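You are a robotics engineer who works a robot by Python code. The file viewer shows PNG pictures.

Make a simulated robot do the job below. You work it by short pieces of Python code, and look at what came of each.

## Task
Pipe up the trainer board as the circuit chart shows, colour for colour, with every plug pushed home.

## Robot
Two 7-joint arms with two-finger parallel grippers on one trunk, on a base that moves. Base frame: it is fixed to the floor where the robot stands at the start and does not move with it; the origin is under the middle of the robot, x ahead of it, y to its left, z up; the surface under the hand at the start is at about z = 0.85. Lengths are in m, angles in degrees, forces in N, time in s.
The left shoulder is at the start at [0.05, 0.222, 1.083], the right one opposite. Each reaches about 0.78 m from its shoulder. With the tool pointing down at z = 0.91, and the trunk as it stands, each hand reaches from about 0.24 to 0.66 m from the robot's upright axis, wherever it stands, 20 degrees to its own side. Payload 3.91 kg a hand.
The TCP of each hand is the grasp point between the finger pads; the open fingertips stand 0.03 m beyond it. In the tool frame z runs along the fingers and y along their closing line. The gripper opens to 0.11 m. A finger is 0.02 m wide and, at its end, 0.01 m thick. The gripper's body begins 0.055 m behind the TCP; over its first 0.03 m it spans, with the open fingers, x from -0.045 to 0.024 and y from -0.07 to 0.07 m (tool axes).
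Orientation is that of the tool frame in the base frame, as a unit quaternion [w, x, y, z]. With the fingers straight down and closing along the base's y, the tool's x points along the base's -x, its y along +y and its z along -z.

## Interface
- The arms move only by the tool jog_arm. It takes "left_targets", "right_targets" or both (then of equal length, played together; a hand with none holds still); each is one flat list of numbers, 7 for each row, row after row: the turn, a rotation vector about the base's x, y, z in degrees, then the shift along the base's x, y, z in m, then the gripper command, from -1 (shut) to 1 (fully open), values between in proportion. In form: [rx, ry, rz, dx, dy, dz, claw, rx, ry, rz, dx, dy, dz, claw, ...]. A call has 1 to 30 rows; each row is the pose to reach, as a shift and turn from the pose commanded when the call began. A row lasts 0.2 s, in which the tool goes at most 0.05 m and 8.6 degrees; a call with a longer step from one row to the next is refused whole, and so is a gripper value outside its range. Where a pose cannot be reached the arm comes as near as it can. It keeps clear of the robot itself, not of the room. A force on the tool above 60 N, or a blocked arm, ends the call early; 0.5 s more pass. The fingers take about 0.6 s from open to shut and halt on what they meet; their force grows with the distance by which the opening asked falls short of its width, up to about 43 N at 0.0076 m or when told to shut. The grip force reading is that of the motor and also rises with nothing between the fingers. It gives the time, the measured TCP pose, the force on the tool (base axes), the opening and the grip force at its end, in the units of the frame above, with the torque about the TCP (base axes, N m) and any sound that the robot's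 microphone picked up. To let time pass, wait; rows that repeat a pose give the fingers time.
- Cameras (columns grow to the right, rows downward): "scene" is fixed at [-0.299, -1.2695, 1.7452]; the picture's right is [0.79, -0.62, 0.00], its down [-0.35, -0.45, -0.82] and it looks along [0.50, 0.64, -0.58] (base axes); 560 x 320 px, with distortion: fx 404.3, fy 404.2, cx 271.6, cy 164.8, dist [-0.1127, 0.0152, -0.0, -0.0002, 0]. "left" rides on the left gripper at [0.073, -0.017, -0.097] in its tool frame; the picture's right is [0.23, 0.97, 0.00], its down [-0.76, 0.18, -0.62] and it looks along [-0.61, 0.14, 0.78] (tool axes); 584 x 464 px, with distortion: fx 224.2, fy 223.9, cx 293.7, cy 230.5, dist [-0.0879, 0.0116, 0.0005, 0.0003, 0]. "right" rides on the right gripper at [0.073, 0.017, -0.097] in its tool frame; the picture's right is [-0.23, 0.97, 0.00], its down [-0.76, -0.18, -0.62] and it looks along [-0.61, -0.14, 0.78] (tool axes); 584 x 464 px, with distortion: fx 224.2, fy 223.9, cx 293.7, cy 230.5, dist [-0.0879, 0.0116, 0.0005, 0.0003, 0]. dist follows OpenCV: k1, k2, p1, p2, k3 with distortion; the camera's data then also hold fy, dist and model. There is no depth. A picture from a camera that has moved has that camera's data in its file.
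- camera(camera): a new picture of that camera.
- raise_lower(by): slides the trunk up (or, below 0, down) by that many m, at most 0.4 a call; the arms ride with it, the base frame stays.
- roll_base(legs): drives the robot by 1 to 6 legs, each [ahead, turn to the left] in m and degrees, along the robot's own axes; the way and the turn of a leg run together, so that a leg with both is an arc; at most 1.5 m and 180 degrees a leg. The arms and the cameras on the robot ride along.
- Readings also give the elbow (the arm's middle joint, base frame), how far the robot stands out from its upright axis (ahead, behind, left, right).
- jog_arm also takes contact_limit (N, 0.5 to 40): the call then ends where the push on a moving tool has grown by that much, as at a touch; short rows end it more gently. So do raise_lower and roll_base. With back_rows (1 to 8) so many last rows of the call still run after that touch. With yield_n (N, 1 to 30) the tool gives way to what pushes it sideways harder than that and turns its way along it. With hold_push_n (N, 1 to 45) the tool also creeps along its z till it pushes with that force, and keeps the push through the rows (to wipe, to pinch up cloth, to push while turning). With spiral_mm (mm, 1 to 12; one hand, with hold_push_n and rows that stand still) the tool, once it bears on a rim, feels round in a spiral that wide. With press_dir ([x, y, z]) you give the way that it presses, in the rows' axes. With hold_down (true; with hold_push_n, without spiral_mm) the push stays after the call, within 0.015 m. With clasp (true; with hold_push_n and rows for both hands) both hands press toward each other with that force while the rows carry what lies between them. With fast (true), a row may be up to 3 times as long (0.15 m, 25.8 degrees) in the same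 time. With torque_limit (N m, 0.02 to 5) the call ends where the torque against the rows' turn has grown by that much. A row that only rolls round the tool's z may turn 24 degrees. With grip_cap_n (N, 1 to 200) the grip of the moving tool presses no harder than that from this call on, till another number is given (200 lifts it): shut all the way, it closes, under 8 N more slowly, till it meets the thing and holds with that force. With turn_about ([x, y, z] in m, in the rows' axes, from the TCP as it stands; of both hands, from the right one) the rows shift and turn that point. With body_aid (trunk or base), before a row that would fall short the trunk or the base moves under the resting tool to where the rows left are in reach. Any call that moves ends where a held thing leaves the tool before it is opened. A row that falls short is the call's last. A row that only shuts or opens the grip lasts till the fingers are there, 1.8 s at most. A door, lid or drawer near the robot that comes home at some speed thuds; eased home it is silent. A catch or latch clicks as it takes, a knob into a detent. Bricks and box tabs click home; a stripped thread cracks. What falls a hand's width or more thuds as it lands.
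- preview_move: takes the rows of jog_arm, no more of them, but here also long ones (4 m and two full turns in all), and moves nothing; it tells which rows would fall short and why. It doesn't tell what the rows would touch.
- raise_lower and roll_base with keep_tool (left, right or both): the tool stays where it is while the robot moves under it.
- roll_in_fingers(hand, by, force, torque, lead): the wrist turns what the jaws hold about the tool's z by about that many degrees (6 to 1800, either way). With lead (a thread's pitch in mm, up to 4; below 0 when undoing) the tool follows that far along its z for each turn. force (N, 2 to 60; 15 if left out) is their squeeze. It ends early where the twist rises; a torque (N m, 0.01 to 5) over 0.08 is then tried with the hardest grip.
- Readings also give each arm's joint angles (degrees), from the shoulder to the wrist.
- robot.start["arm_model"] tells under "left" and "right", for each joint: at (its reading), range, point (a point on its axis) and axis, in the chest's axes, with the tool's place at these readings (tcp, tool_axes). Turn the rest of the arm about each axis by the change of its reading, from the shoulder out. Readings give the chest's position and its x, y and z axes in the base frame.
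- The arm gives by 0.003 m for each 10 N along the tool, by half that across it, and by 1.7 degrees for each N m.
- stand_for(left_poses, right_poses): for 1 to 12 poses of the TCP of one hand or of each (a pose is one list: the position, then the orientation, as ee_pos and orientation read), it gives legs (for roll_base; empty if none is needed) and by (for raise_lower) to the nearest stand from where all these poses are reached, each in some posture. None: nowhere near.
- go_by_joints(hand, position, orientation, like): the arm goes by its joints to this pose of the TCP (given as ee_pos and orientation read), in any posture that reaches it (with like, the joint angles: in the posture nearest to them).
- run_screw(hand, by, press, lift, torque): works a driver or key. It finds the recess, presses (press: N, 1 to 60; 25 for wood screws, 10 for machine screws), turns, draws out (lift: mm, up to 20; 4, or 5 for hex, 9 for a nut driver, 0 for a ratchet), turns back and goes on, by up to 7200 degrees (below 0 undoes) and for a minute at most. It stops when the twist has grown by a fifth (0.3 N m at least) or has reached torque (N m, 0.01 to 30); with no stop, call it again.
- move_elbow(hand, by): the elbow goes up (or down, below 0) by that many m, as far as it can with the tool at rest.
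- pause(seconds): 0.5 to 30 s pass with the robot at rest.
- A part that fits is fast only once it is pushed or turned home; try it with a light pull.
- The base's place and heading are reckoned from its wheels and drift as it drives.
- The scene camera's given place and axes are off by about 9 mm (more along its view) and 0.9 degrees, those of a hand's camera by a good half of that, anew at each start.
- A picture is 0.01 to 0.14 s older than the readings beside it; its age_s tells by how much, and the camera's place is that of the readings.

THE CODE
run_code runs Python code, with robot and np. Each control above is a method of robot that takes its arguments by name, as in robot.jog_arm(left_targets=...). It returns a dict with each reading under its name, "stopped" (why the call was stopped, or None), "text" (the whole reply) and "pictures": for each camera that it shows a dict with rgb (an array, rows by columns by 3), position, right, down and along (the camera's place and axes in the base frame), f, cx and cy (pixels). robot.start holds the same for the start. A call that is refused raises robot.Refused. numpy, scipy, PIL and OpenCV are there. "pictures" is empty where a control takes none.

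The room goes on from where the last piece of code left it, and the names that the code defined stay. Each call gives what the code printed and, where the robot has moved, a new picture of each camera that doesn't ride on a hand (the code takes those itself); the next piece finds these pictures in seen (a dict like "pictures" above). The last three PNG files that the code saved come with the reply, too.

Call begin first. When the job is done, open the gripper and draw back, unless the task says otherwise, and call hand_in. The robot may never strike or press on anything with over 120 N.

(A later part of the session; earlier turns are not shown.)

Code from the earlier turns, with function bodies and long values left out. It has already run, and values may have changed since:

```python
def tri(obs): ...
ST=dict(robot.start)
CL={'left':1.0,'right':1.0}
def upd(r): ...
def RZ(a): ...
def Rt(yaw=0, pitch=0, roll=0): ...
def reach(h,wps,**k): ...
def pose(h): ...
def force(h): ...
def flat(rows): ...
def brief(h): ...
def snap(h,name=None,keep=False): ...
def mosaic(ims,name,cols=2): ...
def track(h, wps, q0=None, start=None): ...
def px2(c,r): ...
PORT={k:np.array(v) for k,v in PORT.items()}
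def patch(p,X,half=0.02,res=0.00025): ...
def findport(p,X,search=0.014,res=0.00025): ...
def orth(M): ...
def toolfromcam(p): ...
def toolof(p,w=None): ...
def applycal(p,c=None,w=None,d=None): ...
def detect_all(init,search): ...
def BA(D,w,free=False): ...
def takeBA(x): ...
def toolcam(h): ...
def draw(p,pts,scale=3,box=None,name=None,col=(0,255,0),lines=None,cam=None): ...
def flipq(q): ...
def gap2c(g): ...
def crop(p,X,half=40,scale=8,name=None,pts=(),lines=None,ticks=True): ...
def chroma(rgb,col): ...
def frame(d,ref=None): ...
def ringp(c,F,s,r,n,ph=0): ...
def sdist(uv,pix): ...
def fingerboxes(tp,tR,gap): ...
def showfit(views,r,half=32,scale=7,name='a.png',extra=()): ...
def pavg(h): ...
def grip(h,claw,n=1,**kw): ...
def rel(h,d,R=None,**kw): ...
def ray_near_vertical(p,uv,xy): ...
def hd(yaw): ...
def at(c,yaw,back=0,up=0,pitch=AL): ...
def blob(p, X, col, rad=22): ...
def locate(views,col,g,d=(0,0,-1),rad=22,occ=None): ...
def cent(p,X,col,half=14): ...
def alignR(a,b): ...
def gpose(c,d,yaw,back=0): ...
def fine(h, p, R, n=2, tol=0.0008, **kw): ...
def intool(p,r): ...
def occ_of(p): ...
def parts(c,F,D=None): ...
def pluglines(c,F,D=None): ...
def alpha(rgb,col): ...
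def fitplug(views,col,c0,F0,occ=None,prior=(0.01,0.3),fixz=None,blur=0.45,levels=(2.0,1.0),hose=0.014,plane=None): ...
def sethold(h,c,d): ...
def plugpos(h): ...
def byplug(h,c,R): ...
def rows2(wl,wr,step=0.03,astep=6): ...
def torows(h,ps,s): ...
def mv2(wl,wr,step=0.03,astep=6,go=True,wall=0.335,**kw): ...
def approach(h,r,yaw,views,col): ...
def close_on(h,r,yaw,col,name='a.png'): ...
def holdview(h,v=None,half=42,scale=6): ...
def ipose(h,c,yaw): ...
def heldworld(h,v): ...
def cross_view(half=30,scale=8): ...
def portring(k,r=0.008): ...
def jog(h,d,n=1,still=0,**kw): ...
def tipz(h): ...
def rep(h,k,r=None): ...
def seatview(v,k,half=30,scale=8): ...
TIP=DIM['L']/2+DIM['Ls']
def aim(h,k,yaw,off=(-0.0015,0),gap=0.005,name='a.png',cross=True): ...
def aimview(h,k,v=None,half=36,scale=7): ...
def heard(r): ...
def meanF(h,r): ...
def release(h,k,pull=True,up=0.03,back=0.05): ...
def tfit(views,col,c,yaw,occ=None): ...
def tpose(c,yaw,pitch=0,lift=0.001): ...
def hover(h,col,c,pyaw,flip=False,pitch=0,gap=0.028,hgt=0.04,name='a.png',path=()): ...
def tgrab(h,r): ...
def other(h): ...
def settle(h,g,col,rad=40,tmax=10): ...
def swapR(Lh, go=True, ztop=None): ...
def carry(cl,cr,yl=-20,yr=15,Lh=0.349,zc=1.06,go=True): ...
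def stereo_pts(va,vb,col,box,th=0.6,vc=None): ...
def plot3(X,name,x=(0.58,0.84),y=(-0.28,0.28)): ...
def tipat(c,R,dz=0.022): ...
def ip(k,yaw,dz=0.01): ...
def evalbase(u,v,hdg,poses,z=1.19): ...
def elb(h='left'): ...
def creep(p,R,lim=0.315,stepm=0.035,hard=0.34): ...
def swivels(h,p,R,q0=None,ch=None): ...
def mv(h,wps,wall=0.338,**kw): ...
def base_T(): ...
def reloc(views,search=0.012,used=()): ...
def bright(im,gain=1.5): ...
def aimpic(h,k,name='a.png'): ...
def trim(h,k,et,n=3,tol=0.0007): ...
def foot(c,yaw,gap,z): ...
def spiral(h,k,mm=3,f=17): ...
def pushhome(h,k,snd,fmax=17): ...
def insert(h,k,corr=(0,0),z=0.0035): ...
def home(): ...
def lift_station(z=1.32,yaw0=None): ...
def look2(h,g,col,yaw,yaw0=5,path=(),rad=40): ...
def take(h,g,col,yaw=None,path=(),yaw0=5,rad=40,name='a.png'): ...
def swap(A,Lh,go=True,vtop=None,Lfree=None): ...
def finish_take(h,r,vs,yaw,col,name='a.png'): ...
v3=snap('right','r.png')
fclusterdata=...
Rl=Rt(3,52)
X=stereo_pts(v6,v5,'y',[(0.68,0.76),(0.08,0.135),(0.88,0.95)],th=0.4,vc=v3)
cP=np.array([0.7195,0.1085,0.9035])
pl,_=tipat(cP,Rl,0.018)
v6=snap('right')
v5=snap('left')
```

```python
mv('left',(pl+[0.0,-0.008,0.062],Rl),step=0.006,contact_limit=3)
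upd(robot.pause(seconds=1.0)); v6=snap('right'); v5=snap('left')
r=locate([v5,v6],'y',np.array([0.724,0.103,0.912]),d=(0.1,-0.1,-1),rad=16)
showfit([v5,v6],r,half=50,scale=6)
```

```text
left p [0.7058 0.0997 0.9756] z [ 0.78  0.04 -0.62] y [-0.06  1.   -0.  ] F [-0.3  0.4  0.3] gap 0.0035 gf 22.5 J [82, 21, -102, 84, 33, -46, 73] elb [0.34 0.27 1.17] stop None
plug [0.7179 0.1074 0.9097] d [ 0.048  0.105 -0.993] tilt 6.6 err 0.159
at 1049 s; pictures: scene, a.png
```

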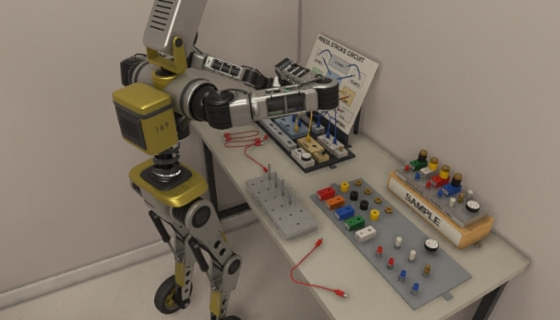

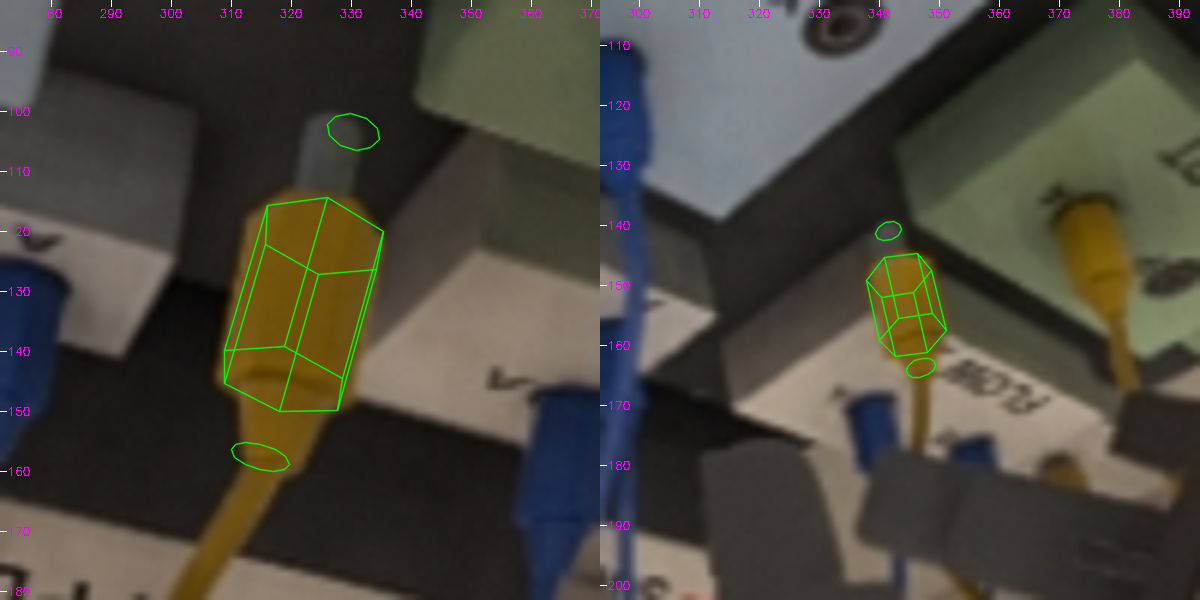

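```python
mv('right',[([0.63,-0.08,1.05],Rt(55,35)),([0.615,-0.085,1.0],Rt(62,38))],step=0.015,astep=4,contact_limit=3)
p,R=pose('left'); tip=r['c']+r['d']*TIP
d=PORT['MX']+[0,0,0.008]-tip
mv('left',[(p+[0,0,d[2]+0.003],R),(p+d+[0,0,0.003],R),(p+d,R)],step=0.008,contact_limit=3)
upd(robot.pause(seconds=1.5)); v6=snap('right'); v5=snap('left')
r=locate([v5,v6],'y',PORT['MX']+[0,0,0.03],d=(0,0,-1),rad=14)
print('tip',np.round((r['c']+r['d']*TIP-PORT['MX'])*1000,1))
mosaic([bright(aimview('left','MX',v5,half=36,scale=8)),bright(aimview('right','MX',v6,half=24,scale=12),1.3)],'a.png')
showfit([v5,v6],r,half=36,scale=6,name='b.png')
```

```text
right p [ 0.615  -0.0857  1.0014] z [ 0.29  0.54 -0.79] y [-0.88  0.47  0.  ] F [ 0.4 -0.3 -0.6] gap 0.0137 gf 0.0 J [88, 53, -101, 120, 60, -48, 39] elb [ 0.54 -0.47  1.2 ] stop None
left p [0.6716 0.0453 0.9817] z [ 0.78  0.04 -0.62] y [-0.06  1.   -0.  ] F [-0.2 -0.5  0.5] gap 0.0035 gf 23.0 J [82, 18, -101, 93, 29, -57, 80] elb [0.35 0.25 1.17] stop None
plug [0.6914 0.0545 0.9119] d [ 0.136  0.099 -0.986] tilt 9.7 err 0.204
tip [8.2 0.4 5.1]
at 1058 s; pictures: scene, a.png, b.png
```

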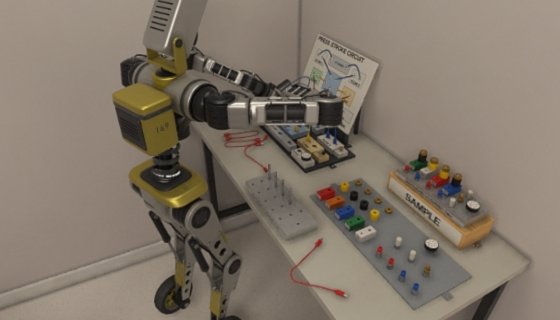

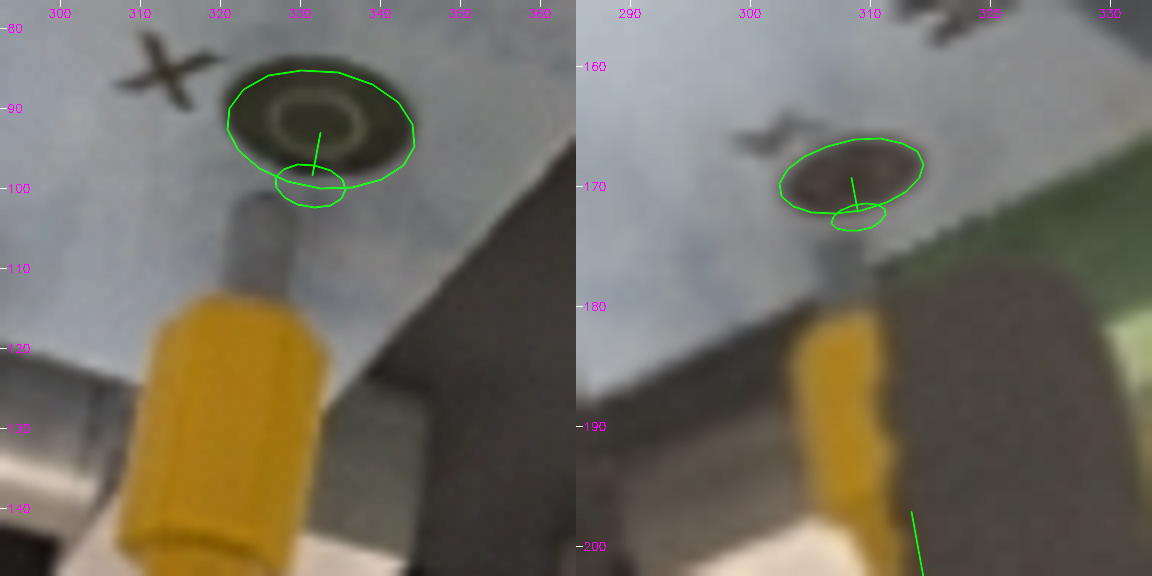

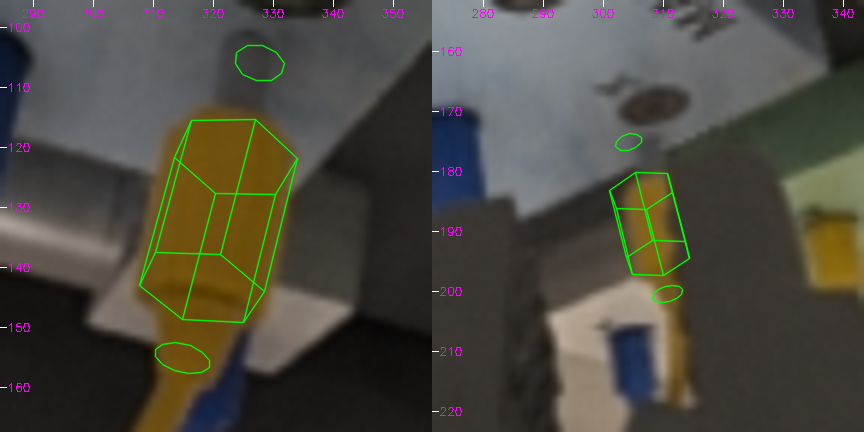

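```python
a,ea=tri([(v5,(325.3,103.0)),(v6,(307.6,175.7))]); b,eb=tri([(v5,(332.3,91.5)),(v6,(308.3,169.0))])
print(np.round((a-b)*1000,1),ea,eb,np.round((b-PORT['MX'])*1000,1))
mv('right',[([0.625,-0.065,1.01],Rt(70,45))],step=0.015,astep=4,contact_limit=3)
upd(robot.pause(seconds=0.5)); v6=snap('right'); v5=snap('left')
def two():
    mosaic([bright(crop(v5,PORT['MX']+[0,0,0.012],32,9),1.3),bright(crop(v6,PORT['MX']+[0,0,0.012],18,16),1.3)],'a.png')
two()
```

```text
[ 0.8 -3.1  9.8] [array([-0.1,  1.6]), array([ 0.1, -0.8])] [array([-0.1,  0.5]), array([ 0. , -0.2])] [-0.2 -0.4 -0.5]
right p [ 0.6279 -0.0632  1.0096] z [ 0.24  0.67 -0.71] y [-0.94  0.33 -0.  ] F [-0.3 -0.3 -0.1] gap 0.0137 gf 0.0 J [89, 53, -102, 116, 65, -36, 26] elb [ 0.54 -0.47  1.2 ] stop None
at 1060 s; pictures: scene, a.png
```

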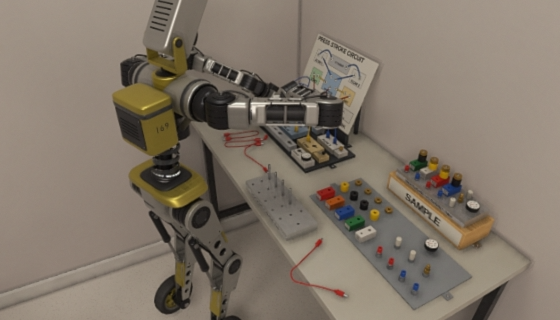

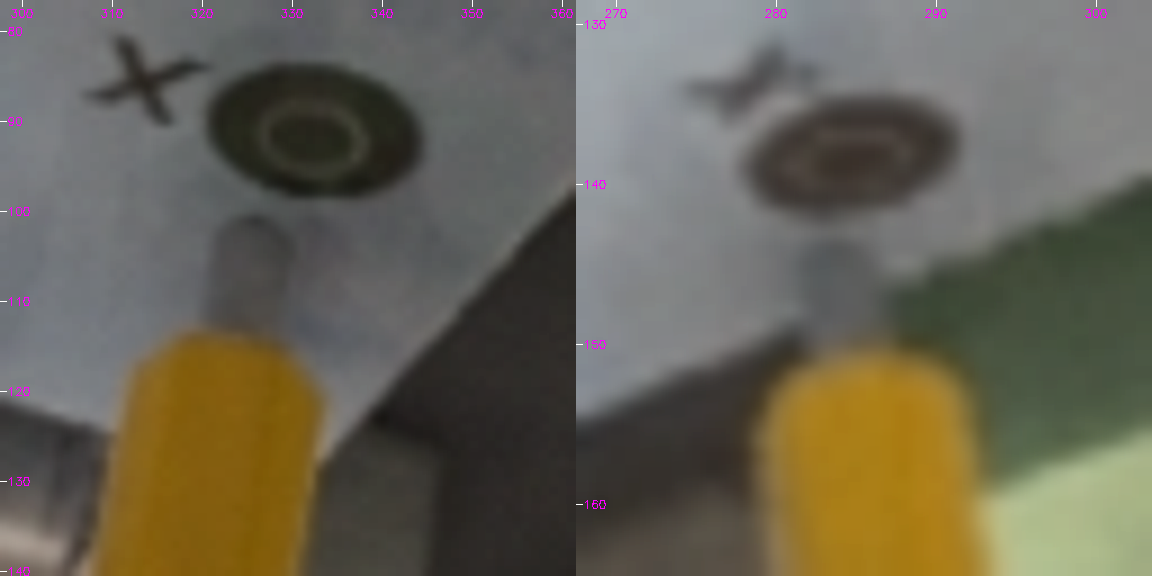

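```python
a,ea=tri([(v5,(325.5,105.0)),(v6,(283.9,145.5))]); b,eb=tri([(v5,(332.4,91.2)),(v6,(284.6,138.1))])
print(np.round((a-b)*1000,1),ea,eb,np.round((b-PORT['MX'])*1000,1))
r=locate([v5,v6],'y',PORT['MX']+[0,0,0.03],d=(0,0,-1),rad=14)
d=b-a; d[2]=-0.005
p0=pavg('left')[0]
jog('left',d,2,2); upd(robot.pause(seconds=1.0)); print(np.round((pavg('left')[0]-p0)*1000,1))
v6=snap('right'); v5=snap('left'); two()
```

```text
[ 1.3 -2.7 10.2] [array([-0.1,  1.3]), array([ 0.1, -0.7])] [array([-0.1,  1.5]), array([ 0.1, -0.8])] [-0.2 -0.2 -0.1]
plug [0.6875 0.0537 0.9141] d [ 0.047  0.108 -0.993] tilt 6.8 err 0.149
[-0.1  3.4 -4.9]
at 1062 s; pictures: scene, a.png
```

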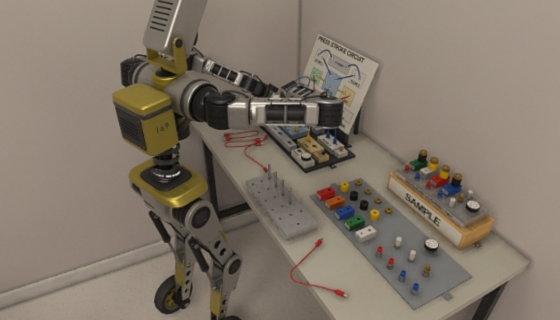

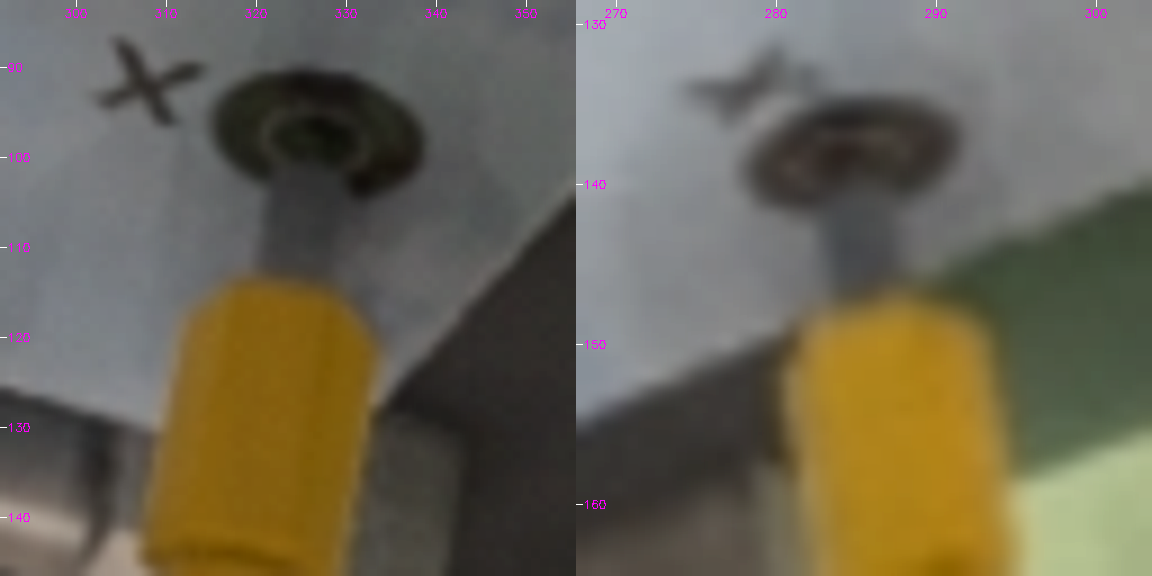

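```python
p0=pavg('left')[0]
jog('left',[-0.0007,0,-0.009],5,2); upd(robot.pause(seconds=0.6)); print(np.round((pavg('left')[0]-p0)*1000,1)); brief('left')
v6=snap('right'); v5=snap('left'); two()
r=locate([v5,v6],'y',PORT['MX']+[0,0,0.016],d=(0,0,-1),rad=14)
print('tip',np.round((r['c']+r['d']*TIP-PORT['MX'])*1000,1))
```

```text
[-0.6 -1.4 -9.5]
left p [0.6703 0.047  0.9667] z [ 0.78  0.04 -0.62] y [-0.06  1.   -0.  ] F [-0.3  0.4  0.1] gap 0.0035 gf 23.6 J [80, 18, -101, 92, 26, -56, 81] elb [0.34 0.26 1.16] stop None
plug [0.6848 0.0602 0.9044] d [ 0.008 -0.13  -0.991] tilt 7.5 err 0.245
tip [-1.2  1.1 -2.5]
at 1064 s; pictures: scene, a.png
```

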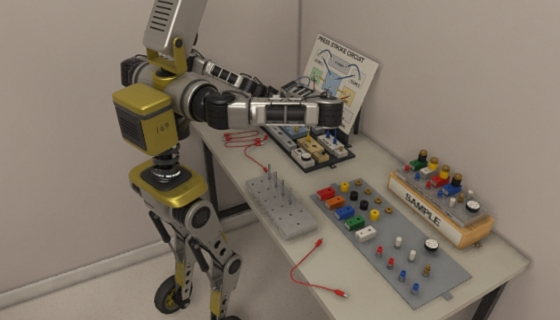

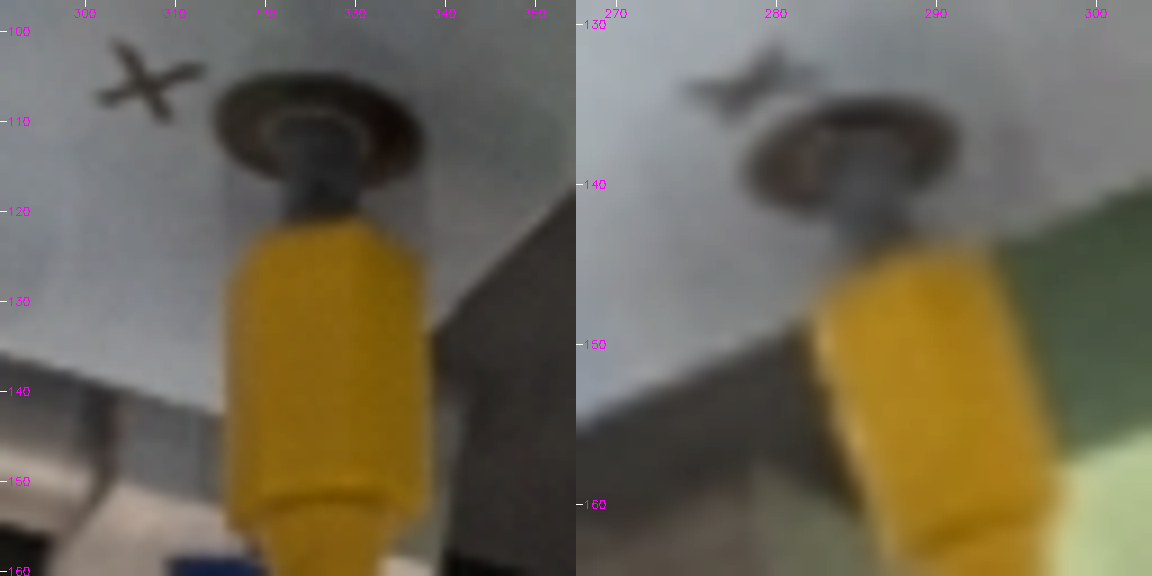

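```python
def st():
    global v5,v6,r
    upd(robot.pause(seconds=0.5)); v6=snap('right'); v5=snap('left'); two()
    r=locate([v5,v6],'y',PORT['MX']+[0,0,0.016],d=(0,0,-1),rad=14)
    print('tip',np.round((r['c']+r['d']*TIP-PORT['MX'])*1000,1),np.round(pavg('left')[0],4),np.round(force('left'),1))
jog('left',[0.001,-0.006,0],3,1); st()
```

```text
plug [0.6851 0.057  0.9046] d [ 0.058  0.062 -0.996] tilt 4.9 err 0.243
tip [ 0.2  2.1 -2.5] [0.6714 0.0422 0.9678] [ 0.1 -0.9  0.1]
at 1065 s; pictures: scene, a.png
```

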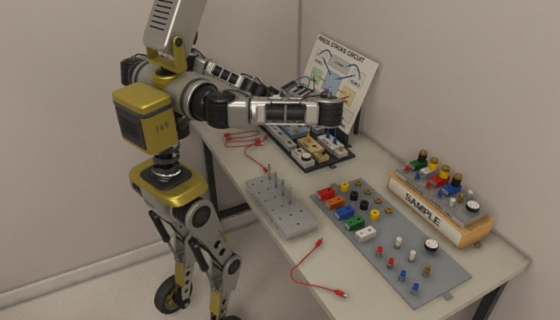

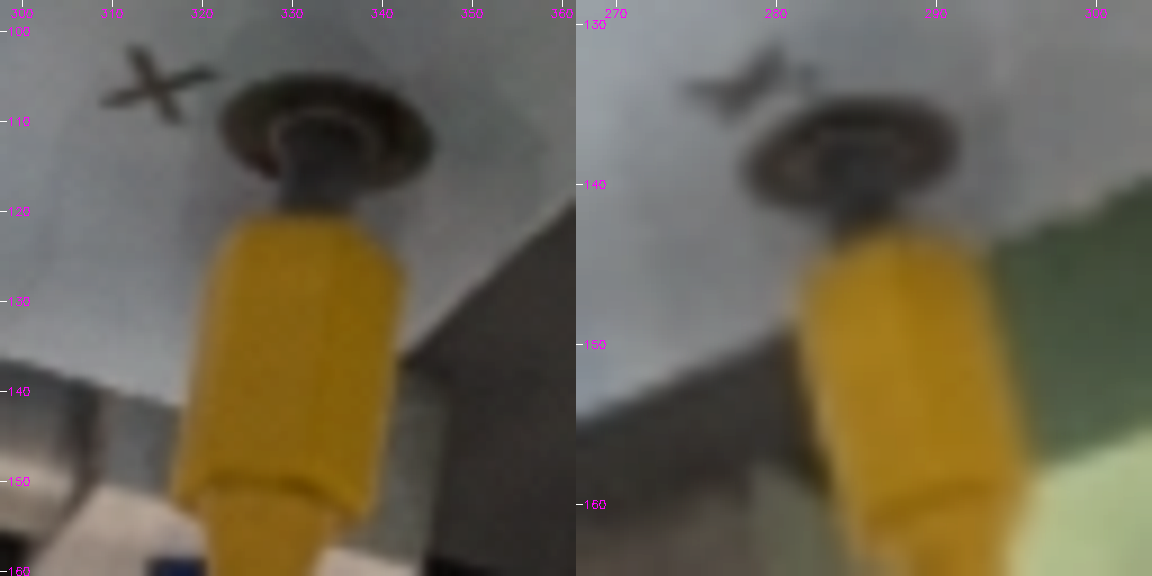

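```python
jog('left',[0.0,-0.002,-0.004],3,1); st()
```

```text
plug [0.6826 0.0567 0.9042] d [ 0.168  0.03  -0.985] tilt 9.8 err 0.245
tip [ 0.1  1.1 -2.6] [0.6711 0.0394 0.9631] [-0.4 -1.2  0.2]
at 1067 s; pictures: scene, a.png
```

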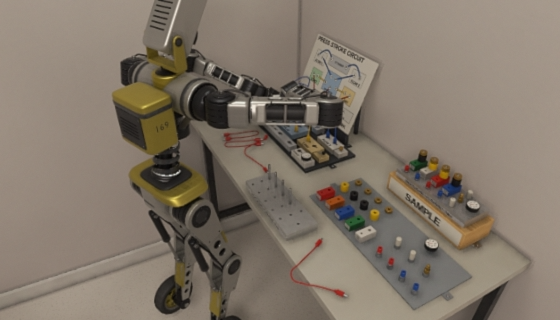

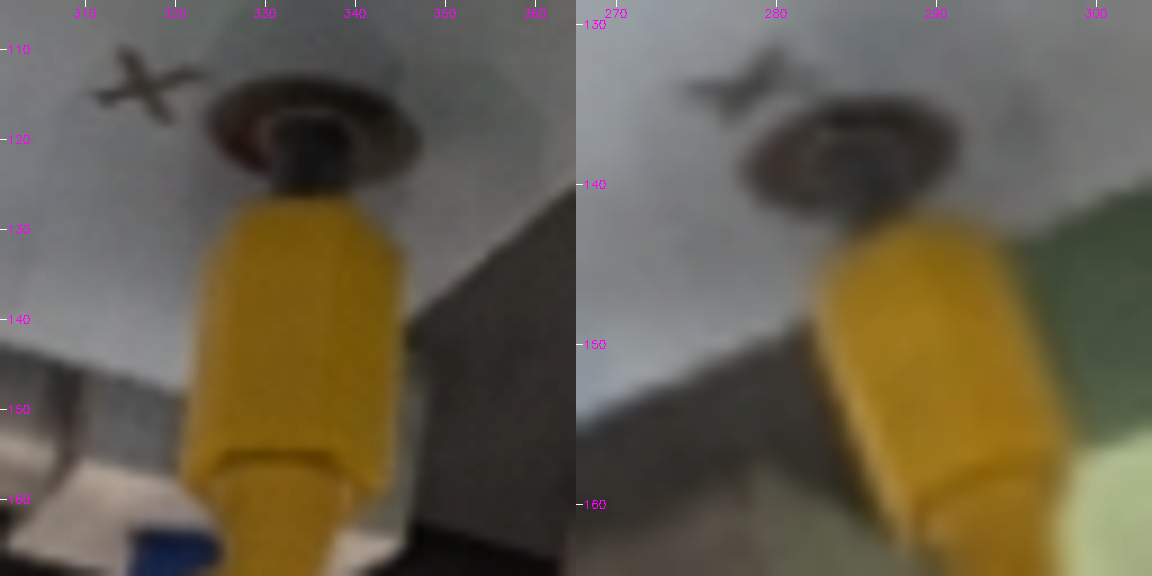

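```python
from scipy.spatial import cKDTree
def gpts(h,p,R,gap=0.03):
    s=1 if h=='right' else -1
    bx=[((-.01,.01),(gap/2,gap/2+.014),(-.045,.03)),((-.01,.01),(-gap/2-.014,-gap/2),(-.045,.03)),((-.02,.02),(-gap/2-.03,gap/2+.03),(-.055,-.04)),
        ((-.045,.024),(-.07,.07),(-.085,-.055)),((-.04,.04),(-.055,.055),(-.13,-.085)),((-.045,.045),(-.045,.045),(-.27,-.13)),((.055,.095),(s*.017-.02,s*.017+.02),(-.125,-.085))]
    P_=np.vstack([np.stack(np.meshgrid(*[np.linspace(a,b,max(2,int((b-a)/0.005)+1)) for a,b in B],indexing='ij'),-1).reshape(-1,3) for B in bx])
    return np.array(p)+P_@R.T
def gclear(pl_,pr_,gl=0.03,gr=0.03):
    return cKDTree(gpts('left',*pl_,gl)).query(gpts('right',*pr_,gr))[0].min()
cin=np.array([0.7179,0.1074,0.9097])-np.array([0.7058,0.0997,0.9756]); cin=Rt(3,52).T@cin; print(cin)
cH=np.array([0.635,0.075,0.935])
for yl,yr,al in [(-60,70,35),(-60,70,42),(-70,75,35),(-70,75,42),(-75,80,40)]:
    AL=al; Rl_=Rt(yl,52); L_=(cH-Rl_@cin,Rl_); R_=gpose(cH,[0,0,-1],yr)
    print(yl,yr,al,'clear %.3f'%gclear(L_,R_,0.004,0.03),reach('left',[(pose('left')[0]+[0,0,0.03],Rl),L_])[0],reach('right',[gpose(cH,[0,0,-1],yr,0.05),R_])[0],'%.3f'%max(x[1][3:,1].max() for x in track('left',[L_])))
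AL=35
```

```text
[0.04424251 0.00705618 0.05041151]
-60 70 35 clear 0.001 True False 0.296
-60 70 42 clear 0.002 True False 0.296
-70 75 35 clear 0.002 True False 0.293
-70 75 42 clear 0.001 True False 0.293
-75 80 40 clear 0.002 True False 0.291
at 1067 s; pictures: scene
```

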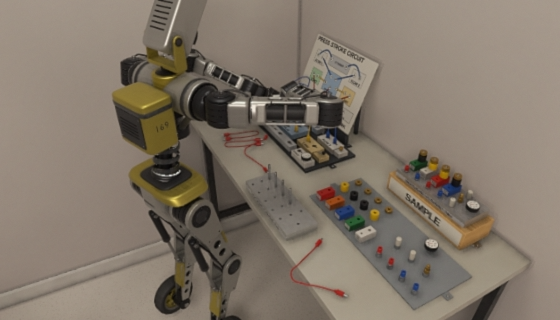

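```python
for yl,pl_,yr,al in [(-70,52,75,42),(-85,52,85,42),(-70,52,75,48),(-70,40,75,48),(-80,60,85,45)]:
    AL=al; Rl_=Rt(yl,pl_); L_=(cH-Rl_@cin,Rl_); R_=gpose(cH,[0,0,-1],yr)
    A=gpts('left',*L_,0.004); B=gpts('right',*R_,0.024); dd,ii=cKDTree(A).query(B); j=dd.argmin()
    print(yl,yr,al,'%.3f'%dd[j],np.round(L_[1].T@(A[ii[j]]-L_[0]),3),np.round(R_[1].T@(B[j]-R_[0]),3))
AL=42; print(reach('right',[gpose(cH,[0,0,-1],75,0.05),gpose(cH,[0,0,-1],75)])[1]); AL=35
```

```text
-70 75 42 0.001 [-0.    -0.016  0.03 ] [-0.01   0.012 -0.025]
-85 85 42 0.006 [ 0.01  -0.016  0.03 ] [-0.01   0.019 -0.01 ]
-70 75 48 0.004 [ 0.01  -0.016  0.03 ] [-0.01   0.019 -0.015]
-70 75 48 0.003 [ 0.01  -0.016  0.025] [-0.01   0.012 -0.02 ]
-80 85 45 0.010 [ 0.01  -0.016  0.03 ] [-0.01   0.019 -0.005]
right hand would fall short: row 4, 5 (row 4: the arm would meet the other arm; short by 0.007 m and 0.0 degrees; the last pose is in reach with the trunk moved by -0.15 m; with body_aid the robot looks for a place from which the rows are in reach)
at 1067 s; pictures: scene
```

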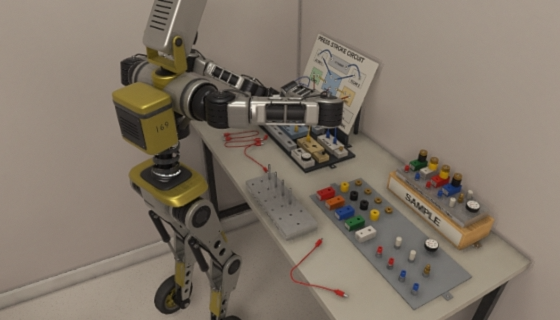

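```python
for yl,pl_,yr,al in [(-70,52,75,55),(-80,52,80,55),(-80,60,85,55),(-85,60,90,55),(-80,60,85,52),(-70,60,90,55),(-90,60,70,55)]:
    AL=al; Rl_=Rt(yl,pl_); L_=(cH-Rt(yl,52)@cin+[0,0,0],Rl_); 
    L_=(cH-Rt(yl,52)@cin+Rt(yl,52)@[0,0,0.018]-Rl_@[0,0,0.018],Rl_)
    R_=gpose(cH,[0,0,-1],yr)
    A=gpts('left',*L_,0.004); B=gpts('right',*R_,0.024); dd,ii=cKDTree(A).query(B); j=dd.argmin()
    t=robot.preview_move(**{h+'_targets':flat(torows(h,o_[h],S_[h])) for o_,S_ in [rows2([(pose('left')[0]+[0,0,0.03],Rl),L_,L_,L_],[pose('right'),gpose(cH,[0,0,-1],yr,0.08),gpose(cH,[0,0,-1],yr,0.03),R_],0.05,8)] for h in o_})['text']
    print(yl,pl_,yr,al,'%.3f'%dd[j],np.round(L_[1].T@(A[ii[j]]-L_[0]),3),np.round(R_[1].T@(B[j]-R_[0]),3),'%.3f'%max(x[1][3:,1].max() for x in track('left',[L_])),t[:200])
AL=35
```

```text
-70 52 75 55 0.008 [ 0.01  -0.016  0.03 ] [-0.01   0.019 -0.01 ] 0.293 every row is in reach
-80 52 80 55 0.011 [ 0.01  -0.016  0.03 ] [-0.01   0.019 -0.005] 0.290 every row is in reach
-80 60 85 55 0.011 [ 0.01  -0.016  0.03 ] [-0.01   0.019 -0.01 ] 0.294 every row is in reach
-85 60 90 55 0.013 [ 0.01  -0.016  0.03 ] [-0.01   0.019 -0.005] 0.293 every row is in reach
-80 60 85 52 0.009 [ 0.01  -0.016  0.03 ] [-0.01   0.019 -0.01 ] 0.294 every row is in reach
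-70 60 90 55 0.010 [ 0.01  -0.016  0.03 ] [-0.01   0.019 -0.01 ] 0.298 every row is in reach
-90 60 70 55 0.010 [ 0.01  -0.016  0.03 ] [-0.01   0.019 -0.01 ] 0.292 every row is in reach
at 1067 s; pictures: scene
```

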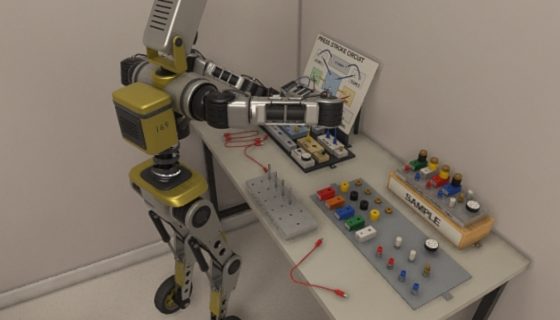

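```python
cH=np.array([0.632,0.072,0.937])
Lp=lambda c,y:(np.array(c)-Rt(y,52)@cin,Rt(y,52))
mv('right',[([0.60,-0.10,1.01],Rt(70,45))],step=0.02,astep=4,contact_limit=3,quiet=True)
p,R=pose('left')
mv('left',[(p+[0,0.004,0.03],R),Lp([0.655,0.068,0.937],-30),Lp(cH,-80)],step=0.012,astep=5,contact_limit=3)
CL['right']=gap2c(0.06)
mv('right',[([0.585,-0.05,0.99],Rt(55,50))],step=0.02,astep=4,contact_limit=3)
upd(robot.pause(seconds=1.0)); v6=snap('right','r.png'); v5=snap('left','l.png')
```

```text
left p [0.6232 0.0828 1.0036] z [ 0.13 -0.78 -0.62] y [0.99 0.17 0.  ] F [0.9 0.2 0. ] gap 0.0035 gf 23.3 J [101, 18, -135, 63, 4, 58, 75] elb [0.34 0.26 1.25] stop None
right p [ 0.5819 -0.0518  0.9907] z [ 0.44  0.62 -0.64] y [-0.82  0.58 -0.  ] F [ 0.2 -0.2 -0.2] gap 0.0595 gf 0.1 J [77, 49, -97, 128, 28, -54, 66] elb [ 0.55 -0.45  1.15] stop None
at 1078 s; pictures: scene, r.png, l.png
```

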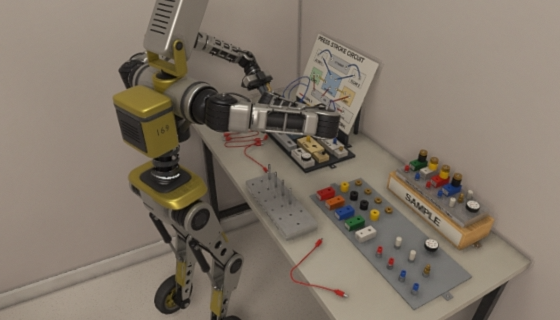

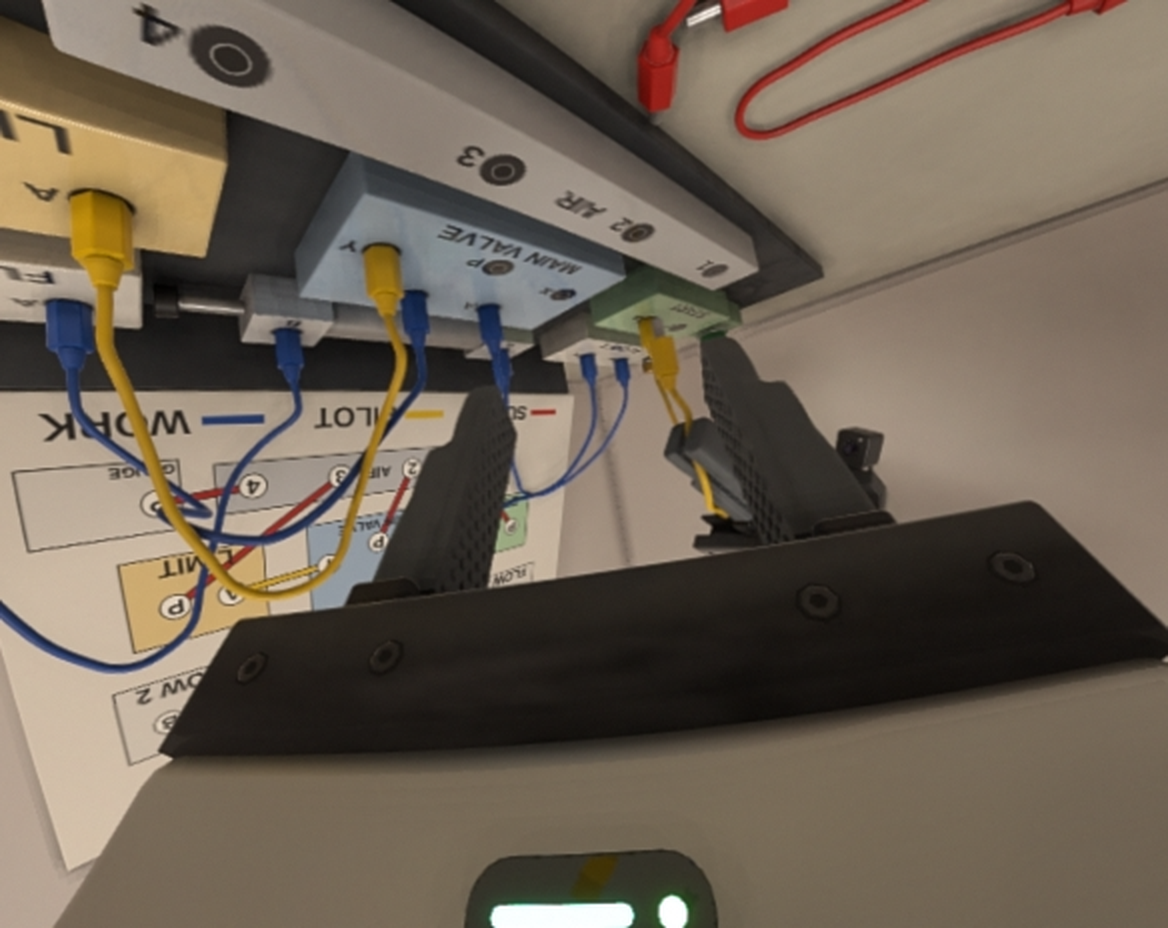

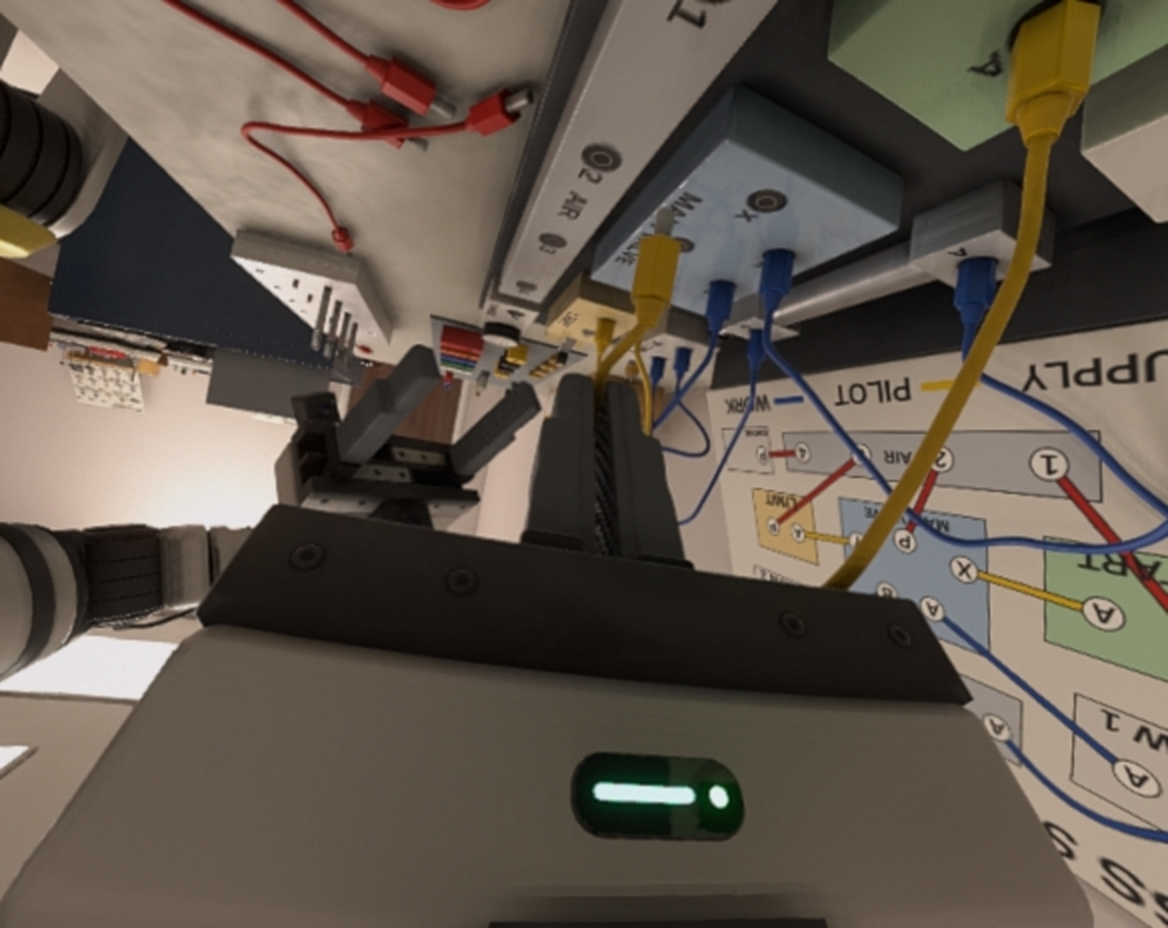

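```python
mv('right',[([0.565,0.0,0.985],Rt(35,48))],step=0.02,astep=4,contact_limit=3)
upd(robot.pause(seconds=0.6)); v7=snap('right')
AL=55
mv('right',[([0.585,-0.03,0.985],Rt(55,52)),(gpose(cH,[0,0,-1],80,0.05)[0]+[0,0,0.02],Rt(80,55))],step=0.02,astep=4,contact_limit=3)
upd(robot.pause(seconds=0.6)); v6=snap('right'); v5=snap('left')
g,e=tri([(v5,(328,135)),(v7,blob(v7,cH,'y',14)[0])]); print(g,e)
r=locate([v5,v6,v7],'y',g,d=(0,0,-1),rad=10)
showfit([v5,v6,v7],r,half=36,scale=6)
```

```text
right p [5.656e-01 4.000e-04 9.850e-01] z [ 0.61  0.43 -0.66] y [-0.57  0.82  0.  ] F [-0.5  0.3  0.4] gap 0.0595 gf 0.1 J [73, 28, -93, 122, 23, -83, 85] elb [ 0.56 -0.35  1.12] stop None
right p [0.6202 0.0047 0.974 ] z [ 0.14  0.8  -0.58] y [-0.98  0.17 -0.  ] F [-0.2  0.3  0.7] gap 0.0595 gf 0.1 J [93, 40, -117, 105, 54, -13, 35] elb [ 0.56 -0.41  1.2 ] stop None
[0.63657116 0.07372205 0.94007363] [array([0.1, 0.5]), array([ 0.1, -0.3])]
plug [0.6364 0.073  0.9395] d [ 0.119 -0.024 -0.993] tilt 7.0 err 0.228
at 1086 s; pictures: scene, a.png
```

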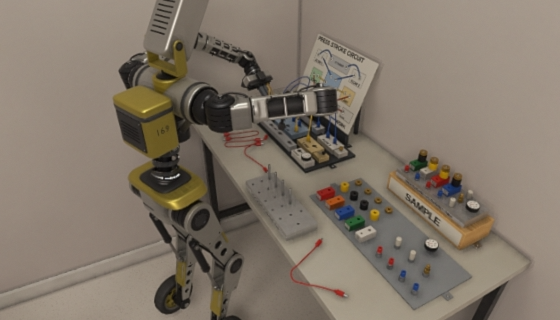

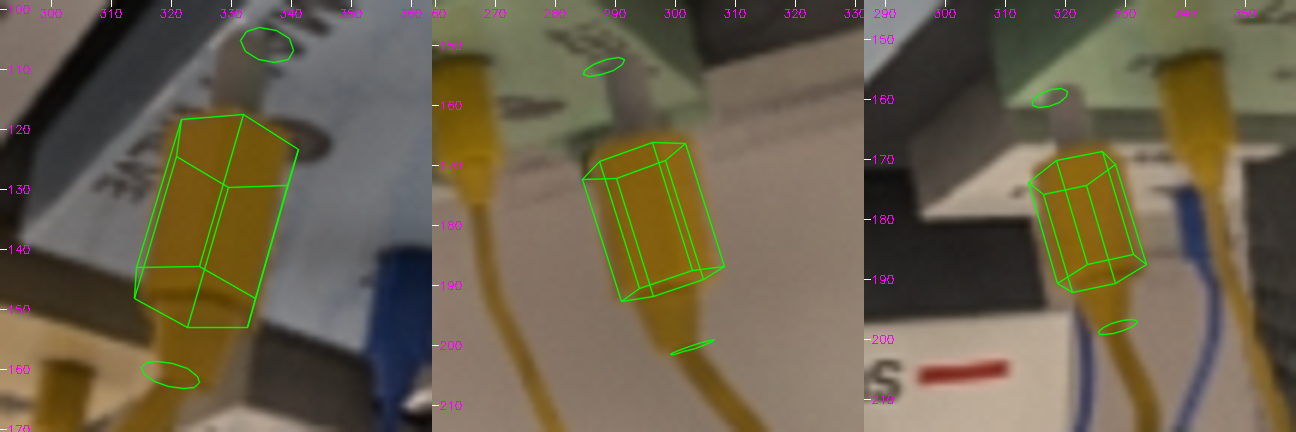

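```python
r=min([fitplug([v5,v6,v7],'y',r['c'],frame([0,0,-1])@RZ(ph),hose=0.001) for ph in (0,30)],key=lambda q:q['err']); print(r['c'],r['d'],r['err'])
showfit([v5,v6,v7],r,half=36,scale=6,name='b.png')
R_=gpose(r['c'],r['d'],80); print('clear',gclear(pose('left'),R_,0.004,0.028))
mv('right',gpose(r['c'],r['d'],80,0.025),claw=gap2c(0.028),step=0.012,contact_limit=3)
mv('right',R_,step=0.006,contact_limit=3)
upd(robot.pause(seconds=0.5)); v8=snap('right'); v5=snap('left')
r2=fitplug([v5,v7,v8],'y',r['c'],r['F'],occ=[None,None,occ_of(v8)],hose=0.001); print(np.round((r2['c']-r['c'])*1000,1),r2['d'],r2['err'],np.round(intool(v8,r2),4))
showfit([v5,v8],r2,half=55,scale=5)
```

```text
[0.63632425 0.07305931 0.93939645] [ 0.01648676 -0.01000667 -0.99981401] 0.13004009067951888
clear 0.008377924920486043
right p [0.6281 0.031  0.9589] z [ 0.15  0.8  -0.58] y [-0.98  0.17 -0.02] F [-0.2  0.8 -0.1] gap 0.0284 gf 0.0 J [89, 35, -115, 100, 53, -13, 35] elb [ 0.57 -0.38  1.19] stop None
right p [0.6336 0.0547 0.9608] z [ 0.15  0.8  -0.58] y [-0.99  0.17 -0.02] F [-0.4  0.4  0.1] gap 0.0284 gf 0.1 J [90, 30, -116, 95, 56, -12, 35] elb [ 0.57 -0.36  1.19] stop None
[-0.  -0.  -0.4] [ 0.0164149  -0.01219409 -0.99979091] 0.16268463996338955 [[ 6.500e-03  3.000e-04  2.710e-02]
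 [ 8.198e-01 -9.000e-04  5.726e-01]]
at 1090 s; pictures: scene, b.png, a.png
```

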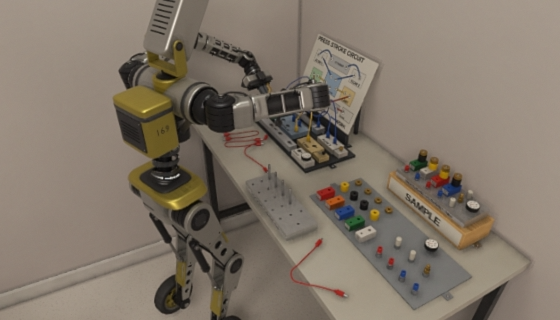

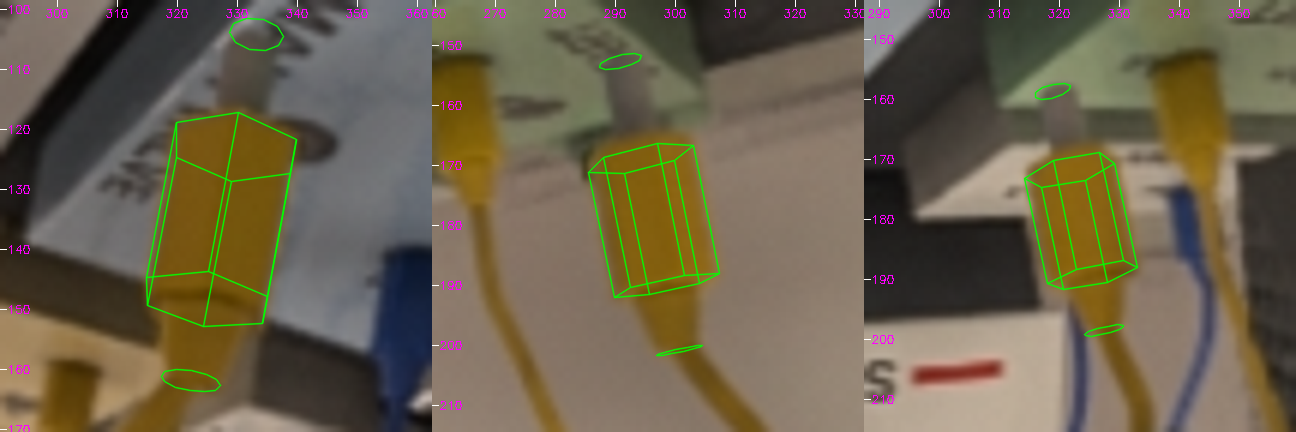

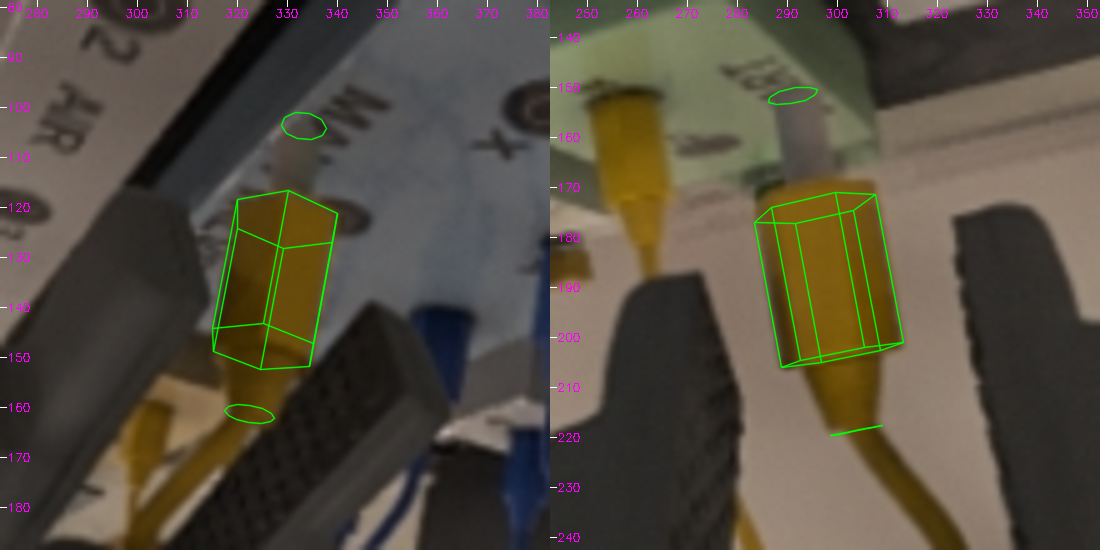

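```python
jog('right',0.001*hd(80)+[0,0,-0.003],2,2,contact_limit=3)
v0=snap('right')
CL['right']=gap2c(0.02); upd(robot.jog_arm(right_targets=[0,0,0,0,0,0,CL['right']],grip_cap_n=200)); grip('right',-1,2)
v8=snap('right'); v5=snap('left')
r3=fitplug([v5,v8],'y',r2['c'],r2['F'],occ=[None,occ_of(v8)],hose=0.001); print(np.round((r3['c']-r2['c'])*1000,1),r3['d'],r3['err'])
a=intool(v0,r2); b=intool(v8,r2); print(a,b)
sethold('right',(a[0]+b[0])/2,(a[1]+b[1])/2)
mosaic([holdview('right',v8),crop(v5,r2['c'],42,6)],'a.png'); brief('left')
```

```text
right p [0.6331 0.0559 0.9564] z [ 0.15  0.8  -0.58] y [-0.98  0.17 -0.02] F [0.1 0.7 0.1] gap 0.0131 gf 42.9 J [89, 30, -114, 94, 54, -12, 35] elb [ 0.57 -0.36  1.19] stop None
[0.7 0.7 0.2] [ 0.09605708 -0.16767487 -0.98115145] 0.31247242147845855
(array([0.00442685, 0.00012229, 0.02448786]), array([ 8.18696129e-01, -3.11403028e-04,  5.74226916e-01])) (array([ 0.00449447, -0.00045893,  0.02416602]), array([0.82275797, 0.00163193, 0.56838954]))
hold right [0.0045 0.     0.0243] alpha 55.2
left p [0.623  0.083  1.0036] z [ 0.14 -0.78 -0.61] y [0.99 0.17 0.  ] F [-0.8  0.5 -0.1] gap 0.0035 gf 23.5 J [102, 18, -134, 64, 3, 58, 77] elb [0.34 0.26 1.25] stop None
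at 1092 s; pictures: scene, a.png
```

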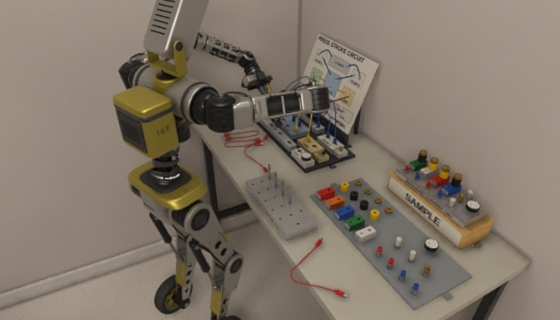

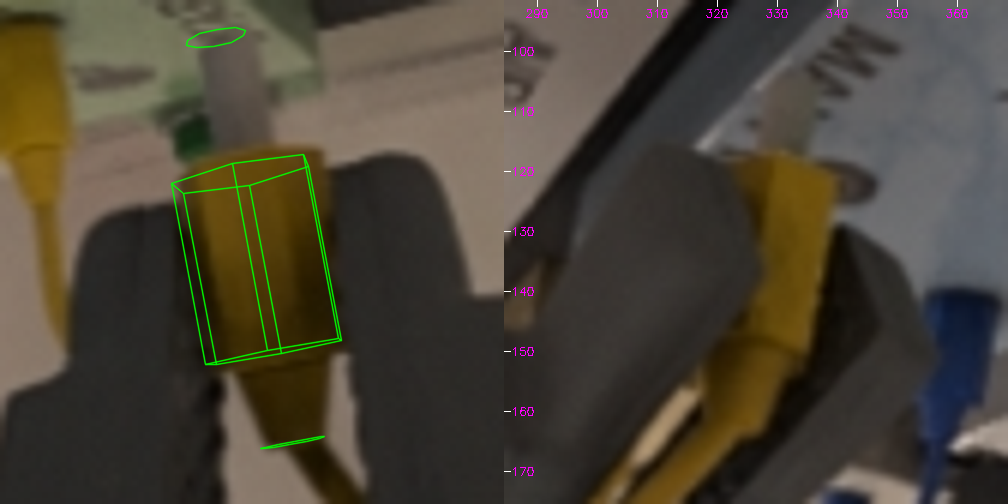

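```python
AL=35
grip('left',gap2c(0.024),2,grip_cap_n=200)
p,R=pose('left')
mv('left',[(p+[-0.006,0.03,0.0],R),(p+[-0.02,0.075,0.0],R)],step=0.008,contact_limit=2)
upd(robot.pause(seconds=0.5)); v8=snap('right','r.png'); v5=snap('left','l.png')
```

```text
left p [0.6231 0.083  1.0036] z [ 0.13 -0.78 -0.62] y [0.99 0.17 0.  ] F [ 0.8 -0.3  0. ] gap 0.0245 gf 0.0 J [102, 18, -134, 64, 3, 58, 77] elb [0.34 0.26 1.25] stop None
left p [0.6016 0.1599 1.0041] z [ 0.14 -0.78 -0.61] y [0.99 0.17 0.  ] F [0.1 0.2 0.2] gap 0.0245 gf 0.1 J [97, 29, -125, 60, -11, 66, 78] elb [0.31 0.3  1.23] stop None
at 1097 s; pictures: scene, r.png, l.png
```

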